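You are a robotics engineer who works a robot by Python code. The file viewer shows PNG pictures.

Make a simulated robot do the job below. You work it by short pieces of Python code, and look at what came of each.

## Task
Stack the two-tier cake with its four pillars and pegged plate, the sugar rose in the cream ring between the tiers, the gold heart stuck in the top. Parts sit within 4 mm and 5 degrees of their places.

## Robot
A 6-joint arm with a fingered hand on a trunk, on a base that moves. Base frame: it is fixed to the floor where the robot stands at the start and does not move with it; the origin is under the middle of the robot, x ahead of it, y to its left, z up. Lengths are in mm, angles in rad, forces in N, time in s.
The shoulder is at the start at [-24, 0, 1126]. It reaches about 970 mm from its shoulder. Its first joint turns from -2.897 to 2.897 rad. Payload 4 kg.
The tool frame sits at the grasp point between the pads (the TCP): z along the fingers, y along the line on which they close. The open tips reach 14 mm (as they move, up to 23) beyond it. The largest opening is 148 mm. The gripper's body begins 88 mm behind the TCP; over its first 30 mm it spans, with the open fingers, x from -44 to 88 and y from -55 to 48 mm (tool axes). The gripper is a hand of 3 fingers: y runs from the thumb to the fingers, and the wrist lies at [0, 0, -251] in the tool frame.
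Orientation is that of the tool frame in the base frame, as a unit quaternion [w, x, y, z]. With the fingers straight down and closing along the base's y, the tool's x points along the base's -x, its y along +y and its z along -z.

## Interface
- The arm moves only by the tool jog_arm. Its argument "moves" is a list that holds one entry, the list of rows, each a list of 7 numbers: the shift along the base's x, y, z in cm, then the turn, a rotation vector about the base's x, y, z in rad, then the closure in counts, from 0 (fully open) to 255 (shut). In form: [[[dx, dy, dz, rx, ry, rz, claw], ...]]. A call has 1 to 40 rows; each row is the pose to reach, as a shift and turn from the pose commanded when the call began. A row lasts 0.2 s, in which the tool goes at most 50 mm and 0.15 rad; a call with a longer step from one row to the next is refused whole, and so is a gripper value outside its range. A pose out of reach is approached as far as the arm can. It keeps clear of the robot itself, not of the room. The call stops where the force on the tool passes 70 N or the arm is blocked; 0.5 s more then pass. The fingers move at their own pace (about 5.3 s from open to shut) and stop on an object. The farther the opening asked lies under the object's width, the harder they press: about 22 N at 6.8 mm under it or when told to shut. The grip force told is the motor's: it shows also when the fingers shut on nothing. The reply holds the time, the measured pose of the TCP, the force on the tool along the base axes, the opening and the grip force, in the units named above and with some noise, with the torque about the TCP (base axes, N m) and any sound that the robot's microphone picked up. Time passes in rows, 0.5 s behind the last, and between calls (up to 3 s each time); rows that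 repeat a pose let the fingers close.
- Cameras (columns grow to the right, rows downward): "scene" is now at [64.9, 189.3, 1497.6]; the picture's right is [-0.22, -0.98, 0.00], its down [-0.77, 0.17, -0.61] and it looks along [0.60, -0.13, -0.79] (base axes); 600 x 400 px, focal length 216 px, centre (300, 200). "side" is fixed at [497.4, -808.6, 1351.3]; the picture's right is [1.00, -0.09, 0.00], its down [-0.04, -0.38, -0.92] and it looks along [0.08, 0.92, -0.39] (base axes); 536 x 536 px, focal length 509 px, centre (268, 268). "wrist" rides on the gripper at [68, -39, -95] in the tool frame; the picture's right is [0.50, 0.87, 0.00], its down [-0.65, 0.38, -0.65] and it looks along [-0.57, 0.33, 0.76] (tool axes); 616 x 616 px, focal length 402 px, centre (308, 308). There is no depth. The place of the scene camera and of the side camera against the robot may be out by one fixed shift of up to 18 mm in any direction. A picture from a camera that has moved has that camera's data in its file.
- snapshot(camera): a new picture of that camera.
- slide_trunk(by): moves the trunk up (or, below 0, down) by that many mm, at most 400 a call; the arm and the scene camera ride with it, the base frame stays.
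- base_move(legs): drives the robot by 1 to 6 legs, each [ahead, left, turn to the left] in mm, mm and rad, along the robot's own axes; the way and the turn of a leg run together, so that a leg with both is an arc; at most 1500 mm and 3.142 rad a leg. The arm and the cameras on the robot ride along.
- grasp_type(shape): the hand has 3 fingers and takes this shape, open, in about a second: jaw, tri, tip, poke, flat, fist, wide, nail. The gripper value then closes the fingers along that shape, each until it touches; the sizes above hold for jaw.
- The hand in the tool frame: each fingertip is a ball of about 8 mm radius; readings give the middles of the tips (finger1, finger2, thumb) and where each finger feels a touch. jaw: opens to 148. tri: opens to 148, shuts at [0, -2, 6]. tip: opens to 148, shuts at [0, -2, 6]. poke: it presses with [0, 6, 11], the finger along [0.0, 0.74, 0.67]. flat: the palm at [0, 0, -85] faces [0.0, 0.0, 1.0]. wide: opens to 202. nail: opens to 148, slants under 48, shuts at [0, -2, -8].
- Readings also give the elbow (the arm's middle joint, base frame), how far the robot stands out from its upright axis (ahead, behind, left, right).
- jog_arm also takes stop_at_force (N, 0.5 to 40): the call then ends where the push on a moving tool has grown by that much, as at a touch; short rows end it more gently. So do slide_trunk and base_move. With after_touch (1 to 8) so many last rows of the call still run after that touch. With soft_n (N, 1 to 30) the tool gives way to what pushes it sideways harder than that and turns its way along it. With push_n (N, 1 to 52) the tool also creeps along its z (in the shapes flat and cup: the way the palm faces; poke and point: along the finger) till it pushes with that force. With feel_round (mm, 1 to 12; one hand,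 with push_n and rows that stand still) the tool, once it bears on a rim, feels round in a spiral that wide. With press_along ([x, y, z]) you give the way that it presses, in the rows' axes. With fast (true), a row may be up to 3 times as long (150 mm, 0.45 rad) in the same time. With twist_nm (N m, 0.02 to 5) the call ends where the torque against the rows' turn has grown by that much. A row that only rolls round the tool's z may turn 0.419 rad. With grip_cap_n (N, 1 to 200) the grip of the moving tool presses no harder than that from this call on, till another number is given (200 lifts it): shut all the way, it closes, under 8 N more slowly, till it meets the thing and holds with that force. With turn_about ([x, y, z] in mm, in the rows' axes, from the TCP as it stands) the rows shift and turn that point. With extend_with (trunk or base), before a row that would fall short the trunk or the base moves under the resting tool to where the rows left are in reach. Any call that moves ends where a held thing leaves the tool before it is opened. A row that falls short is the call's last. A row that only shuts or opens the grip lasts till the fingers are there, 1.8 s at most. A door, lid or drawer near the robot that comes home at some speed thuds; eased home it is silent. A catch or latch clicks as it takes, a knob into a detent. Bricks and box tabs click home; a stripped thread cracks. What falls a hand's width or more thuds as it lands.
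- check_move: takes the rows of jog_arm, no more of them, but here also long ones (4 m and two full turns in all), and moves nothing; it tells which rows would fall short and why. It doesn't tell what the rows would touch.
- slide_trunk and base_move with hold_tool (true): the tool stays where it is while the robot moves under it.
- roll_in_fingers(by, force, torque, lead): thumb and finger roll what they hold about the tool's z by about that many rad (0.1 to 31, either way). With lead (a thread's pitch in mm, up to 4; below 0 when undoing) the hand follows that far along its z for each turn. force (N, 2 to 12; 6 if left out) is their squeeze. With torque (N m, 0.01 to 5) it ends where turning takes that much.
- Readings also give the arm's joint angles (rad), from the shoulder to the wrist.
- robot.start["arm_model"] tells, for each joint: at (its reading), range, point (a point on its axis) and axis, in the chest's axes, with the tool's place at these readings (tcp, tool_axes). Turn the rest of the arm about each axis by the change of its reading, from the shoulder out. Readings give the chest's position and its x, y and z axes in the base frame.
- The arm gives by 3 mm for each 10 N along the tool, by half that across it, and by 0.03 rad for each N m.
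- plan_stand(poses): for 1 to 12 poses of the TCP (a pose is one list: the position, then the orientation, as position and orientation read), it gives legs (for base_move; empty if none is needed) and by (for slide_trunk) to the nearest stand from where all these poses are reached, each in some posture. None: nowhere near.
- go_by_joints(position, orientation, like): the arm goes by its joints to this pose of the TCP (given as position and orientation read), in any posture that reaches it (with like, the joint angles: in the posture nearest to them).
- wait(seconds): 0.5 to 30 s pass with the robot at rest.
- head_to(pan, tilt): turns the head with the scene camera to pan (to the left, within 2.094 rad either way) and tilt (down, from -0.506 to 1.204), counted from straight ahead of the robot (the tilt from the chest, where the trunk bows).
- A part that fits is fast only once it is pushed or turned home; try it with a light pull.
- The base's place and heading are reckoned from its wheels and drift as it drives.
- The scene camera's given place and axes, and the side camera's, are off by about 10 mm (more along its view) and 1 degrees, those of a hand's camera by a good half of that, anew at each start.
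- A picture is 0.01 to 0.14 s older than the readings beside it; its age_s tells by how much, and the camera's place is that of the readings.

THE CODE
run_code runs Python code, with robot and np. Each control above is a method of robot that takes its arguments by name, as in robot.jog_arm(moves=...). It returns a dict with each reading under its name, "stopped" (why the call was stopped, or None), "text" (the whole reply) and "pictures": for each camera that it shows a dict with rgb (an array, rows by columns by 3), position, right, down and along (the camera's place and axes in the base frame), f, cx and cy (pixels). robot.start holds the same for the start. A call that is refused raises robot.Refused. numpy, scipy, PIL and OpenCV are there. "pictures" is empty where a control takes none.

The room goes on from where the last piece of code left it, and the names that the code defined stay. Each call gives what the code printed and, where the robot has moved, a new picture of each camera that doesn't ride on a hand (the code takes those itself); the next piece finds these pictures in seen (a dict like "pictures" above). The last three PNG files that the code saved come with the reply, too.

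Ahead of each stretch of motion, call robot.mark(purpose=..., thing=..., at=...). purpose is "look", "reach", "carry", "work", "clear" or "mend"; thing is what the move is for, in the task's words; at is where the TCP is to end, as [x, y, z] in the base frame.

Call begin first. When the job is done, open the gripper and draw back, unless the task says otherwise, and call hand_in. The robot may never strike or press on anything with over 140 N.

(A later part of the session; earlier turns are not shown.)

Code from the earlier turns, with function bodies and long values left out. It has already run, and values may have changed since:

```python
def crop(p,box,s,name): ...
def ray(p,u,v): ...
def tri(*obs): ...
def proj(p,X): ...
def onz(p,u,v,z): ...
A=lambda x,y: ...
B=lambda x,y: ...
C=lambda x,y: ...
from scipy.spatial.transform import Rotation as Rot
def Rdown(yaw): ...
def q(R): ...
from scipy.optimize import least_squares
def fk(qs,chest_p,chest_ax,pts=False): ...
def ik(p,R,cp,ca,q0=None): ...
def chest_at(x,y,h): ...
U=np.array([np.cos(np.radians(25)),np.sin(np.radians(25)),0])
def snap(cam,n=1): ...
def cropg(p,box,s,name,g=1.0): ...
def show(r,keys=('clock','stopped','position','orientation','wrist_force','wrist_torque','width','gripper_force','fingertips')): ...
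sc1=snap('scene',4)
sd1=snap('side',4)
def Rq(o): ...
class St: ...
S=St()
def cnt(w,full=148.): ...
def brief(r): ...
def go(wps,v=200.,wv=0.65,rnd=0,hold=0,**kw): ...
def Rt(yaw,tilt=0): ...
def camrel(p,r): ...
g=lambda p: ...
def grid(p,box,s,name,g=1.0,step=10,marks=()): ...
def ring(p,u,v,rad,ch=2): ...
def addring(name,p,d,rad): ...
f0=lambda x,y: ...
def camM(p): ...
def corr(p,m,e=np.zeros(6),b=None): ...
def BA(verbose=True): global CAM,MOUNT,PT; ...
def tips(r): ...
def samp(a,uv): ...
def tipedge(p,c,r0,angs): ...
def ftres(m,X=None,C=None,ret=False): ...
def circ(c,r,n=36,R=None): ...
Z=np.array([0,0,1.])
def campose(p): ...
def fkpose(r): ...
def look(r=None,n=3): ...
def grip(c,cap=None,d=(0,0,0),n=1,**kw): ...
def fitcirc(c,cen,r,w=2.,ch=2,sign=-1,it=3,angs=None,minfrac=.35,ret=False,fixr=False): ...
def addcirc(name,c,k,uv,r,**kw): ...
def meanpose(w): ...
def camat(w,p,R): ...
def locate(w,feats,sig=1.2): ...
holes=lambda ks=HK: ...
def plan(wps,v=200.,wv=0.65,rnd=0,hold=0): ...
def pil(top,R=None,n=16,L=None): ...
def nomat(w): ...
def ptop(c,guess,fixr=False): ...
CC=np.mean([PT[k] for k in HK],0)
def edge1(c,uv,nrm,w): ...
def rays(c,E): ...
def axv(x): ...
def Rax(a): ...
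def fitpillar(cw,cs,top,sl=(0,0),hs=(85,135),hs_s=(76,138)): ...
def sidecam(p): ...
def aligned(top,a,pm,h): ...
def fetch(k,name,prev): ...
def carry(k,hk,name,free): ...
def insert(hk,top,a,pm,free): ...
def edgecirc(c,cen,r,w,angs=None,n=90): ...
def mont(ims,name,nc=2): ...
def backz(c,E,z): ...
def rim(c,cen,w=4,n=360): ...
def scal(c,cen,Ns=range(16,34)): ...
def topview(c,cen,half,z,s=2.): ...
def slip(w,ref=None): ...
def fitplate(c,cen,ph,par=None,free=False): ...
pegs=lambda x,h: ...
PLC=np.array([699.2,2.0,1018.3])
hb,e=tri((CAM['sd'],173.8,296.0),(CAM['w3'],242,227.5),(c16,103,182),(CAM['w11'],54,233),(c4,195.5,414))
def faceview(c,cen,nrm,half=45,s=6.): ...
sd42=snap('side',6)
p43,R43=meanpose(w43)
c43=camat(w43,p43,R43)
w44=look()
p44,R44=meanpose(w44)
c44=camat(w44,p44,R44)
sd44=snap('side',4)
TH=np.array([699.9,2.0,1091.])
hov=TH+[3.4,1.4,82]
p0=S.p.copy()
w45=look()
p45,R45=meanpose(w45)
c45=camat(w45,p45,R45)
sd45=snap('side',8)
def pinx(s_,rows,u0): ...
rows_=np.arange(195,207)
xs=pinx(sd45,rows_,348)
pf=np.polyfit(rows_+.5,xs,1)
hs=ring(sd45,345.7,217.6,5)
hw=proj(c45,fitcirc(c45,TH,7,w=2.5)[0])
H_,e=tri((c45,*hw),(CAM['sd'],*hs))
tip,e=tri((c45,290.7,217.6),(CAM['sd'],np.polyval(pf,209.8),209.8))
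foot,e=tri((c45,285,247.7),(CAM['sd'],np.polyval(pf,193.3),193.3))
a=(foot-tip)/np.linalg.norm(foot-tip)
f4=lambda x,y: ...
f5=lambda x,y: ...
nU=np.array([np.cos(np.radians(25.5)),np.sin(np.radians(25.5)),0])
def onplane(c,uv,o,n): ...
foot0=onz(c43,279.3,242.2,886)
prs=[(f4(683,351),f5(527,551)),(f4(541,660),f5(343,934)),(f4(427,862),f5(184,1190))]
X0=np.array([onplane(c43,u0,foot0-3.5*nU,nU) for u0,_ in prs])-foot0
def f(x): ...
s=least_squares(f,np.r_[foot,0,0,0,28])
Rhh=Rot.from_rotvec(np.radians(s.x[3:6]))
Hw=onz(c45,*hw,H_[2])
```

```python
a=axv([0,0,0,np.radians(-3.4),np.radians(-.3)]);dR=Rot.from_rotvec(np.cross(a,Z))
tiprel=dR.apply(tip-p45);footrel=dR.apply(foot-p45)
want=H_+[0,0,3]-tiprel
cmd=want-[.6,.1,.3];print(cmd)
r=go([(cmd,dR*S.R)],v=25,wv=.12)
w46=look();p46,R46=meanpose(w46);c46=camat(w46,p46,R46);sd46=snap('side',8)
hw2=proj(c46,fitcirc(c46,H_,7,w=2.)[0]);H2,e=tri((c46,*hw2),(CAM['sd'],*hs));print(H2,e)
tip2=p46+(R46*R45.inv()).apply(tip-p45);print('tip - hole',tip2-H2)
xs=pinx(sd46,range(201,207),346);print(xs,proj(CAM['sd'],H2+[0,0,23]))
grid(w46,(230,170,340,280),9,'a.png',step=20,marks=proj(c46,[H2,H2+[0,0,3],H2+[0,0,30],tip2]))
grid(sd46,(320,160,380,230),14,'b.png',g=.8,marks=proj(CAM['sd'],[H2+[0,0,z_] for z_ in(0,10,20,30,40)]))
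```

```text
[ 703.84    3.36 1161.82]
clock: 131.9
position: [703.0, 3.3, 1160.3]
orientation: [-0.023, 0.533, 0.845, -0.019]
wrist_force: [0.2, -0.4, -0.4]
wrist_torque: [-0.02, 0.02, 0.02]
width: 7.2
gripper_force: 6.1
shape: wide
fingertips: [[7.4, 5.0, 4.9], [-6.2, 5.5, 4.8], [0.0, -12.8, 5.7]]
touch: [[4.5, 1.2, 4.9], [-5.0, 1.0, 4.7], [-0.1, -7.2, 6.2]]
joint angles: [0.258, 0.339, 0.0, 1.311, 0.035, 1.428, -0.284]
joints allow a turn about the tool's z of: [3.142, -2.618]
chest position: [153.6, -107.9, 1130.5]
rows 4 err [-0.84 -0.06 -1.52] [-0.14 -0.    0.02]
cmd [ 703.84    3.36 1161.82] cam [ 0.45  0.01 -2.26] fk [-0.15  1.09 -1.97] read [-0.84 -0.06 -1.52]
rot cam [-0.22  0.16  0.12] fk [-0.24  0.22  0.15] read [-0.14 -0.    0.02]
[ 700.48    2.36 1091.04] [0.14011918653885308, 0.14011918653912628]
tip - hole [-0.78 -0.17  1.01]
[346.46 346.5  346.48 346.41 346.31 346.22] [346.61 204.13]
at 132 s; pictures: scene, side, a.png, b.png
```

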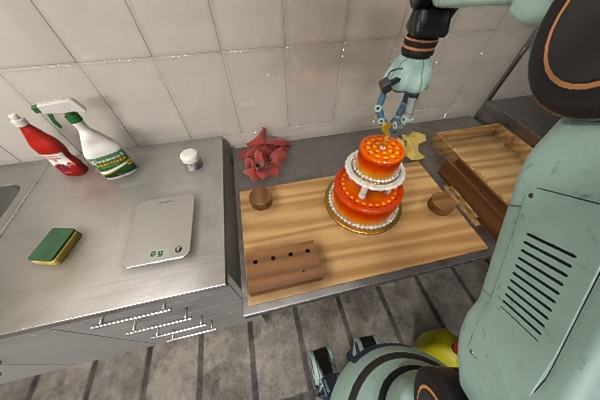

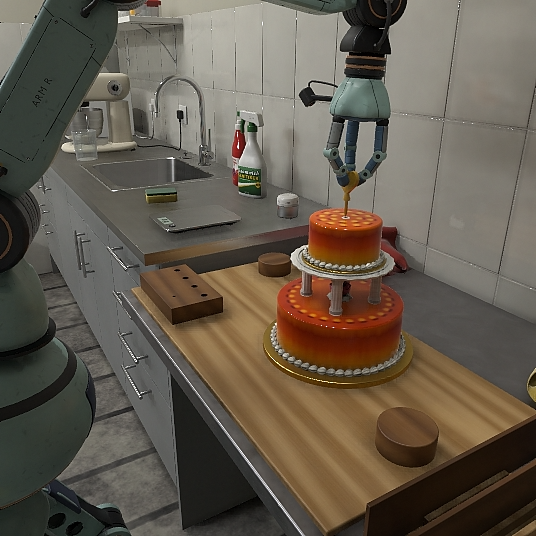

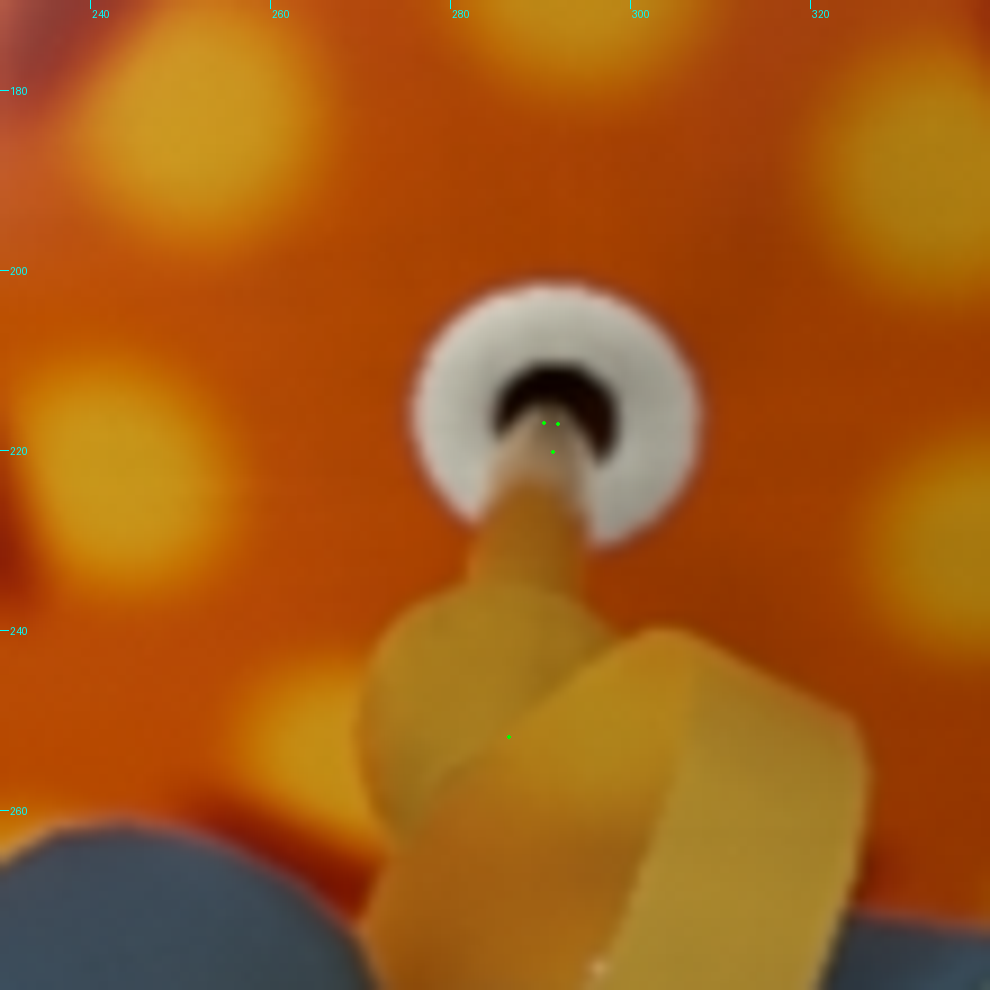

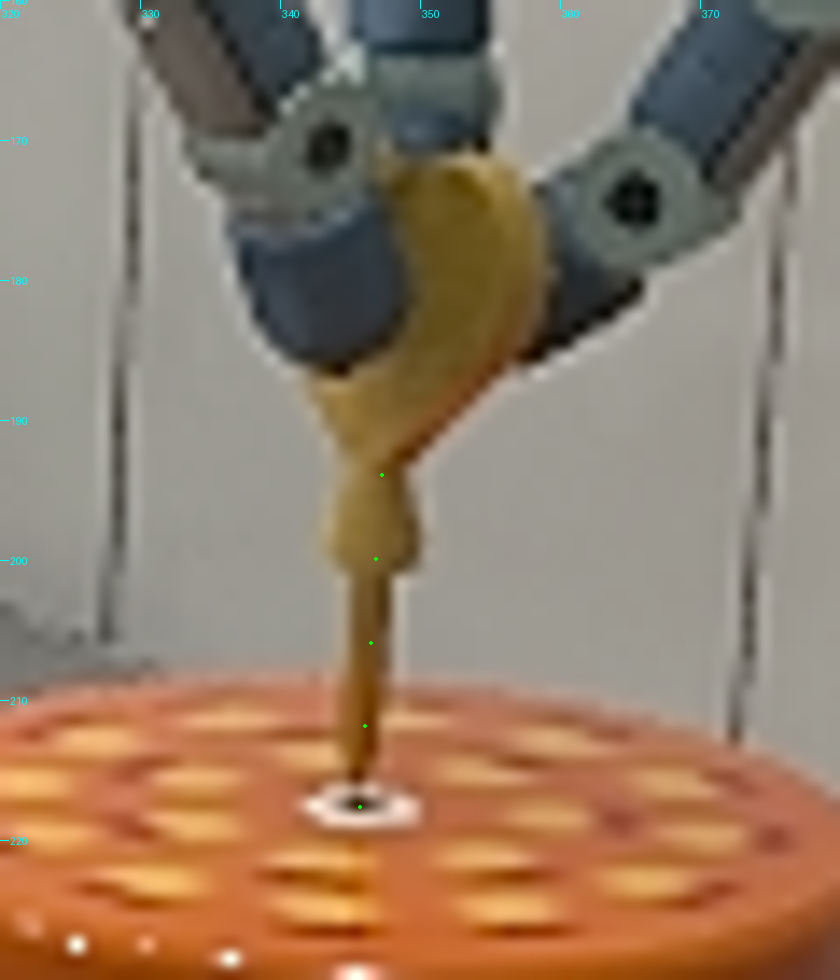

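```python
t=S.p+[.3,0,-32]
robot.mark(purpose='work',thing='gold heart',at=(t+[0,0,3]).tolist())
r=go([(t,)],v=16,stop_at_force=3.5)
w47=look();p47,R47=meanpose(w47);c47=camat(w47,p47,R47);sd47=snap('side',8)
print('foot - hole',p47+(R47*R45.inv()).apply(foot-p45)-H2)
grid(w47,(200,170,400,390),5,'a.png',step=20)
grid(sd47,(320,170,380,235),14,'b.png',g=.8)
```

```text
clock: 134.5
position: [704.9, 2.8, 1130.7]
orientation: [-0.023, 0.533, 0.845, -0.019]
wrist_force: [0.6, 0.4, 1.5]
wrist_torque: [-0.03, -0.02, 0.0]
width: 7.3
gripper_force: 6.0
shape: wide
fingertips: [[7.4, 5.0, 4.9], [-6.2, 5.5, 4.8], [0.0, -12.8, 5.7]]
touch: [[3.6, 1.4, 5.1], [-3.6, 1.3, 5.1], [0.3, -7.7, 5.3]]
joint angles: [0.258, 0.351, 0.0, 1.379, 0.035, 1.346, -0.286]
joints allow a turn about the tool's z of: [3.142, -2.618]
chest position: [153.5, -107.8, 1130.6]
rows 11 err [ 0.76 -0.56  0.88] [-0.14 -0.    0.02]
cmd [ 704.14    3.36 1129.82] cam [-0.38 -0.57 -0.05] fk [0.13 0.21 0.19] read [ 0.76 -0.56  0.88]
rot cam [-0.24 -0.03  0.18] fk [-0.26  0.09  0.11] read [-0.14 -0.    0.02]
foot - hole [-0.16 -0.73 -1.22]
at 134 s; pictures: scene, side, a.png, b.png
```

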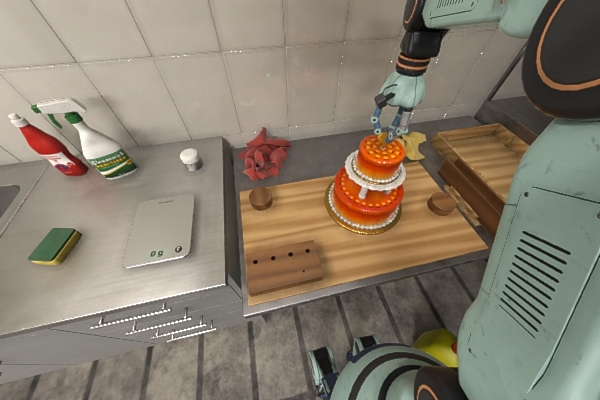

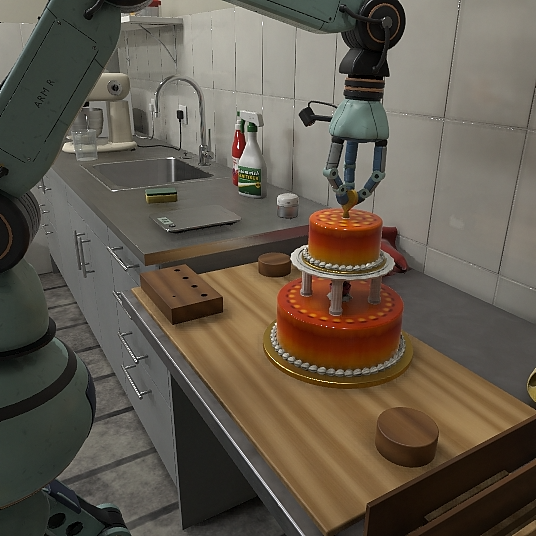

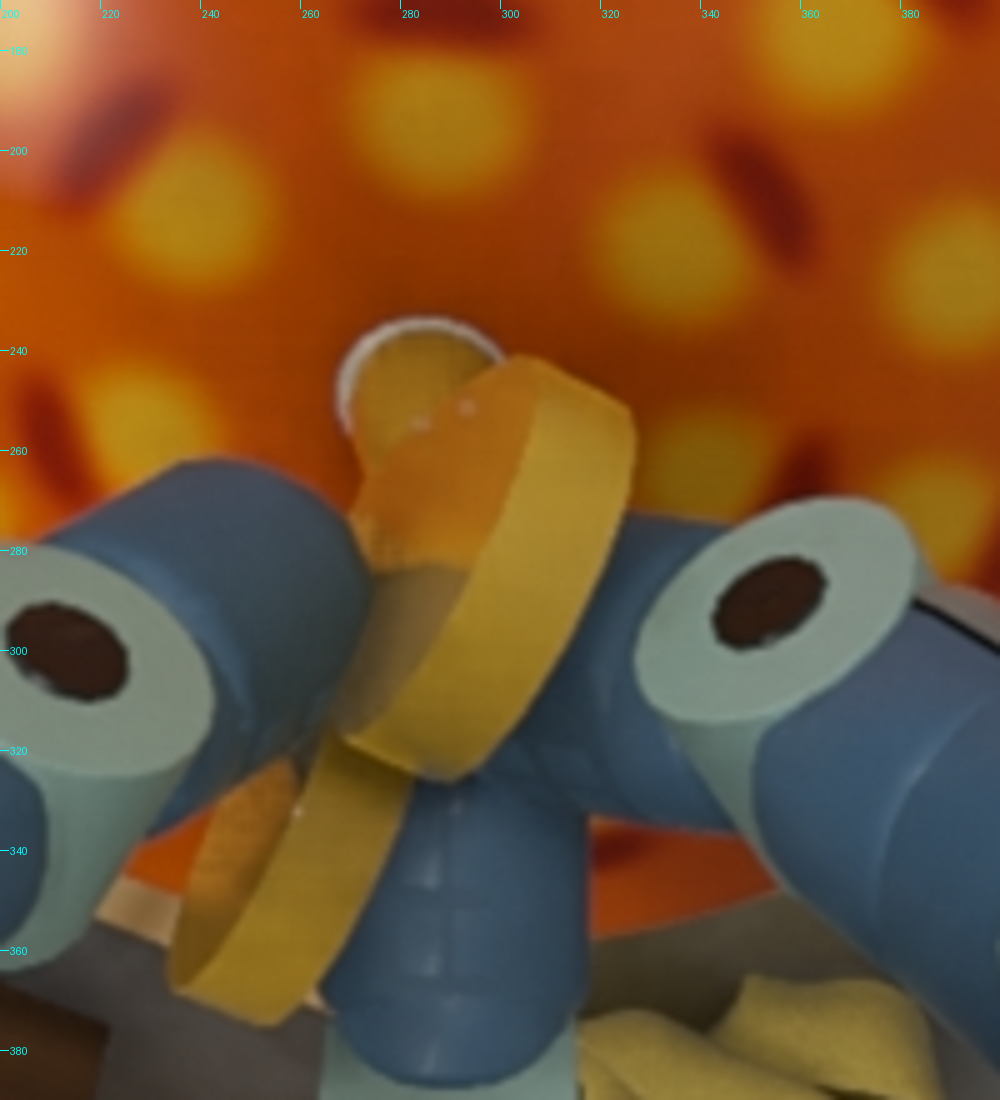

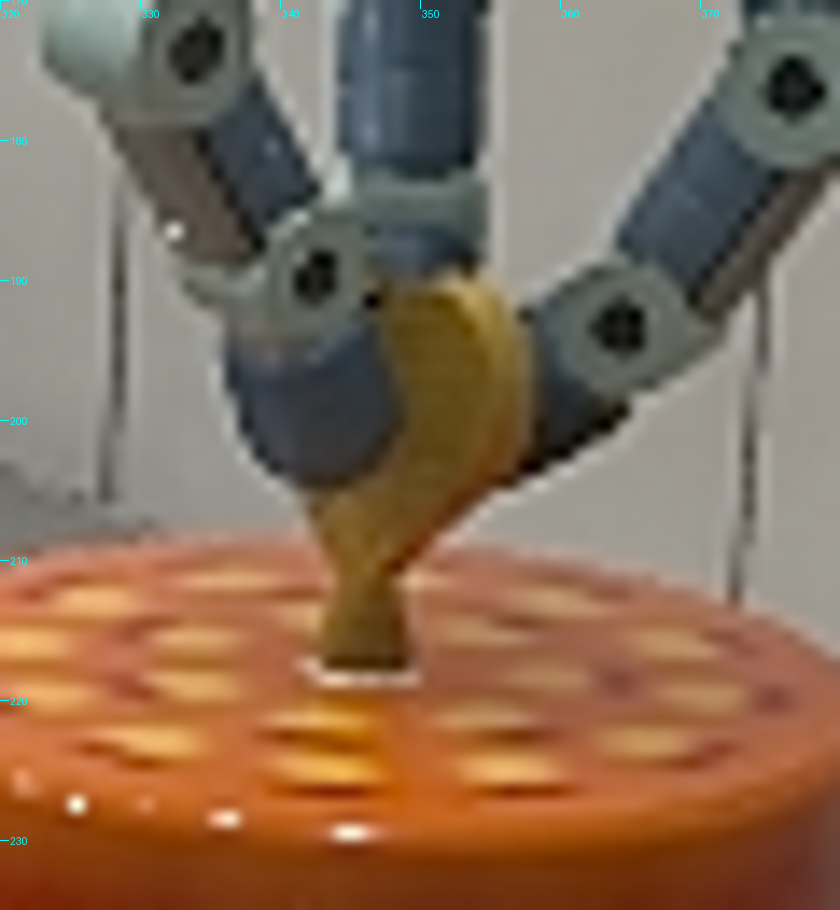

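```python
end=np.array([590,10,1235.])
robot.mark(purpose='clear',thing='gold heart',at=end.tolist())
r=grip(cnt(36,202))
r=go([(S.p+[0,0,70],None,cnt(60,202)),(end,Rt(-58),cnt(105,202))],v=130,rnd=25)
w48=look();p48,R48=meanpose(w48);c48=camat(w48,p48,R48);sd48=snap('side',8);sc48=snap('scene',4)
mk=np.vstack([[H2+[0,0,z_] for z_ in(0,10,20,30,42)],H2+X0,circ(PLC,87.3,48),circ(np.r_[CC[:2],1088],59,36)])
grid(w48,(130,130,500,500),3,'a.png',step=50,marks=proj(c48,mk))
grid(sd48,(260,175,430,335),7,'b.png',marks=proj(CAM['sd'],mk))
mont([grid(sd1,(0,0,536,536),1,None,step=0),grid(sd48,(0,0,536,536),1,None,step=0),grid(sc1,(0,0,600,400),1,None,step=0),grid(sc48,(0,0,600,400),1,None,step=0)],'c.png')
print('tier vs cake axis',H2-CC,'plate',PLC-CC)
```

```text
clock: 135.6
position: [704.5, 2.9, 1129.7]
orientation: [-0.023, 0.533, 0.845, -0.019]
wrist_force: [0.0, 0.6, 0.7]
mean force: [0.17, 0.08, 0.87]
wrist_torque: [-0.01, -0.02, 0.0]
width: 35.3
gripper_force: 0.2
shape: wide
fingertips: [[22.0, 13.4, 5.9], [-22.4, 12.6, 6.0], [-0.2, -26.1, 5.7]]
joint angles: [0.258, 0.351, 0.0, 1.379, 0.035, 1.344, -0.286]
joints allow a turn about the tool's z of: [3.142, -2.618]
chest position: [153.6, -107.8, 1130.5]
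clock: 138.3
position: [589.2, 9.4, 1233.7]
orientation: [0.0, 0.486, 0.874, -0.002]
wrist_force: [0.5, -0.6, -0.5]
wrist_torque: [0.0, -0.01, 0.02]
width: 101.1
gripper_force: 0.0
shape: wide
fingertips: [[51.6, 30.0, 6.1], [-51.8, 30.3, 6.4], [0.2, -59.9, 6.7]]
joint angles: [0.194, -0.026, 0.0, 1.606, 0.023, 1.436, -0.325]
joints allow a turn about the tool's z of: [3.316, -2.618]
chest position: [153.5, -107.8, 1130.5]
rows 11 err [-0.8 -0.6 -1.3] [-0.2   0.11 -0.15]
cmd [ 590.   10. 1235.] cam [ 0.05 -1.94 -1.72] fk [ 0.09  0.83 -0.72] read [-0.8 -0.6 -1.3]
rot cam [-0.31  0.1  -0.15] fk [-0.19  0.16 -0.14] read [-0.2   0.11 -0.15]
tier vs cake axis [  1.5    0.42 146.17] plate [ 0.22  0.06 73.43]
at 138 s; pictures: scene, side, a.png, b.png, c.png
```

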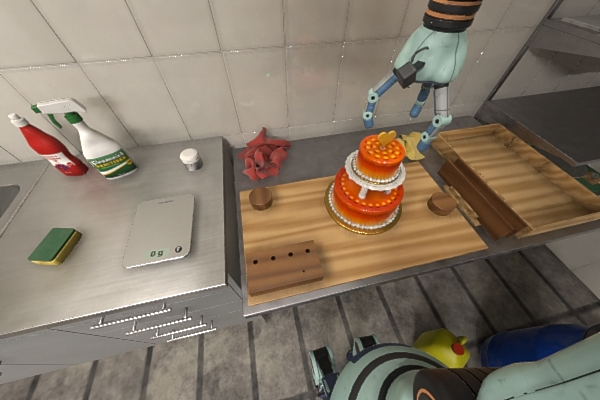

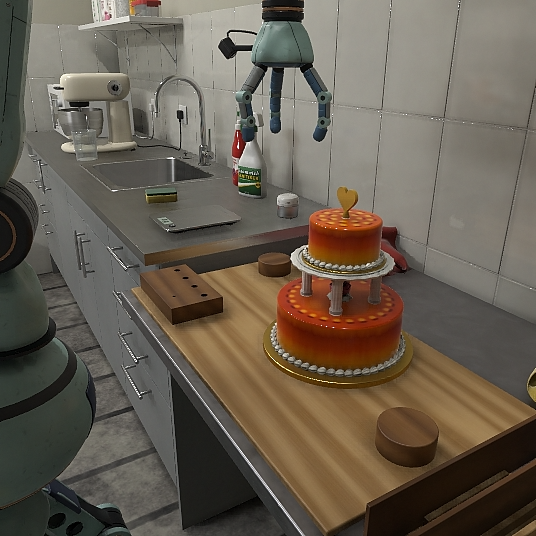

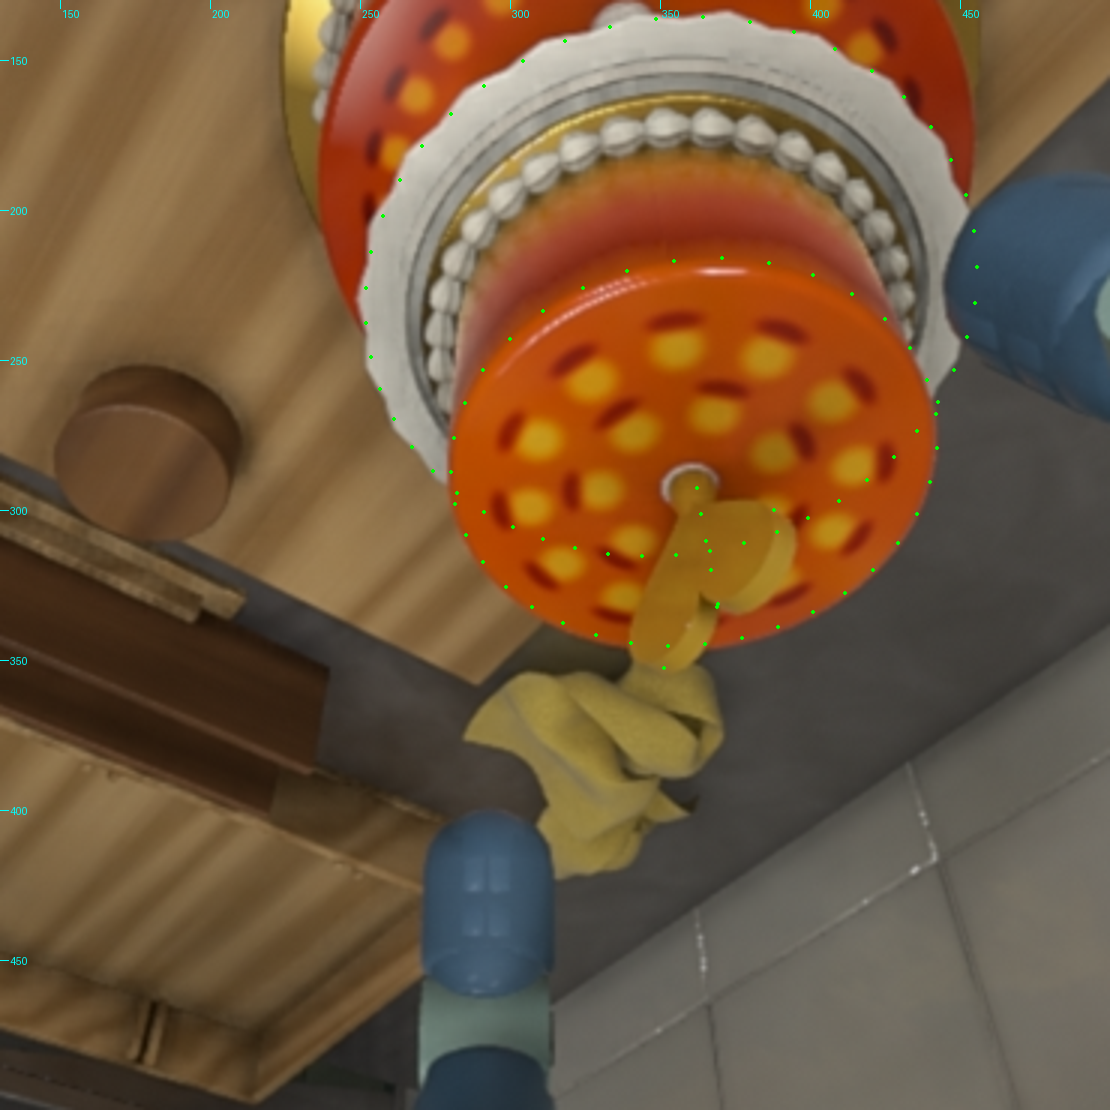

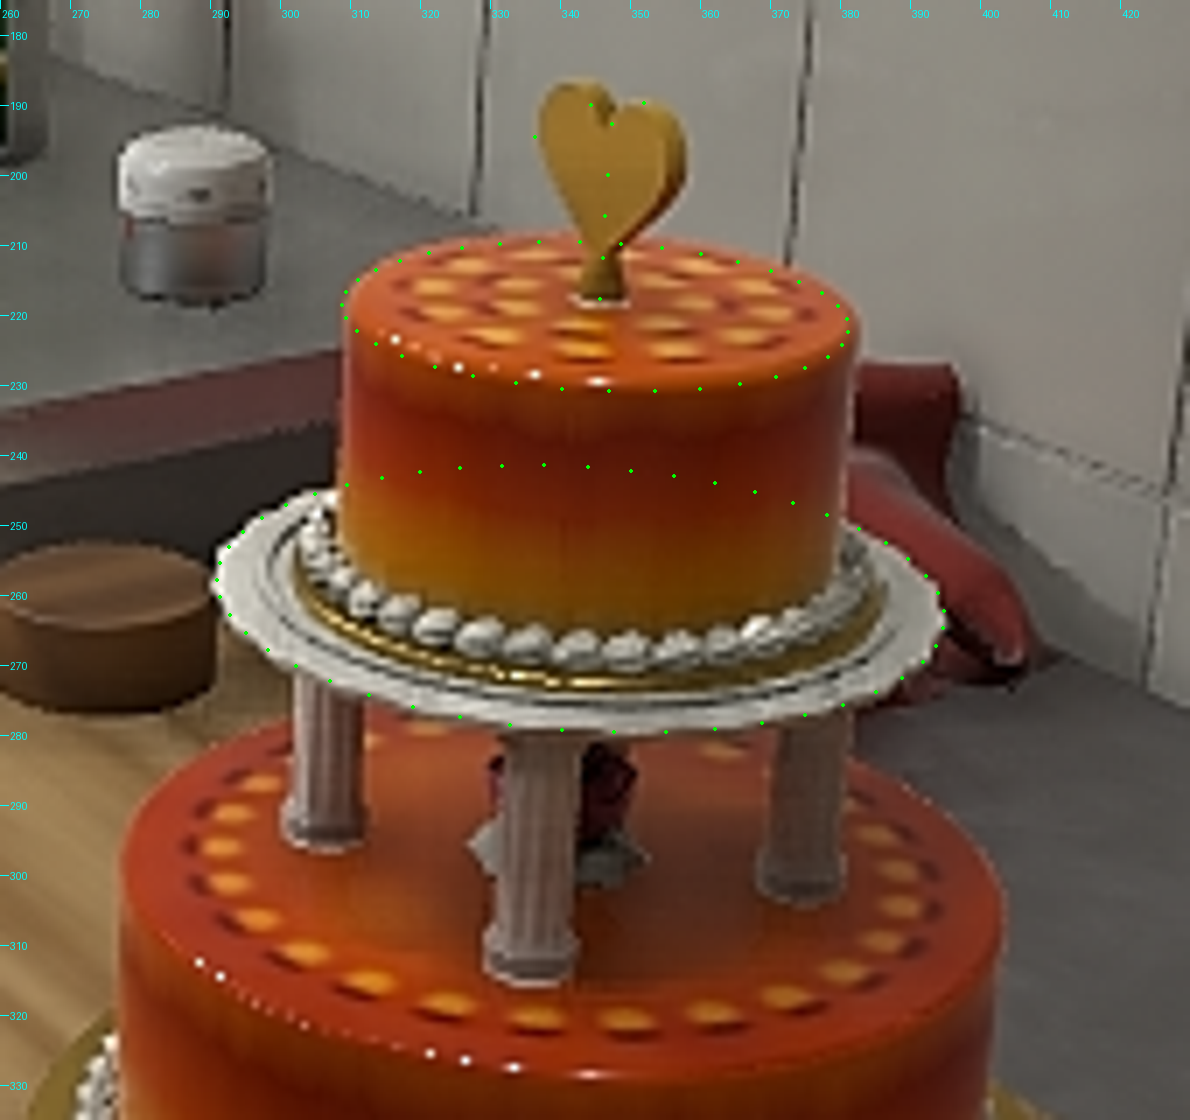

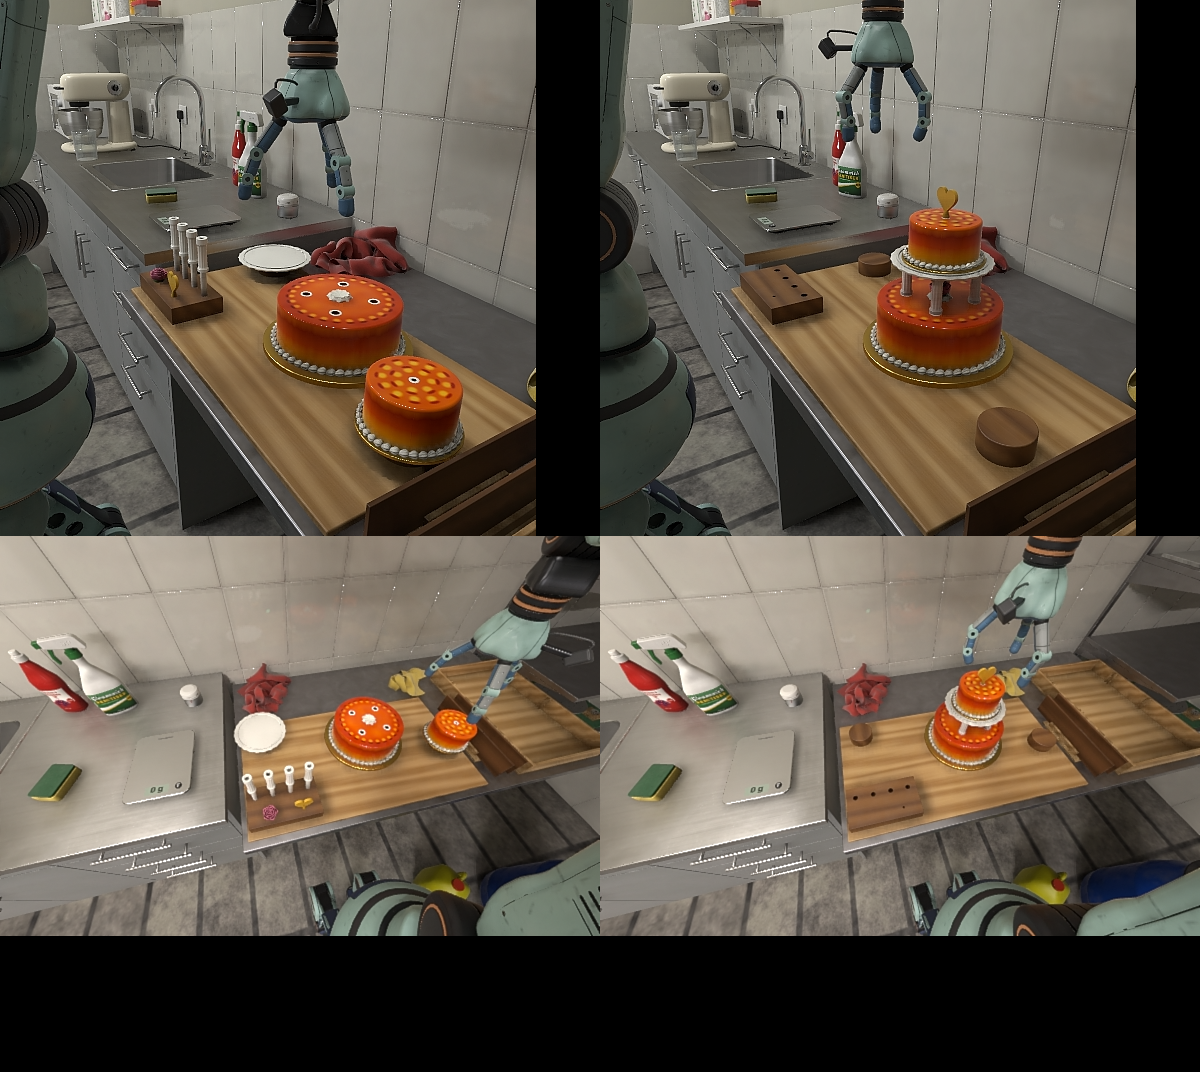

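Request:
hand_in()

```text
Handed in.
```

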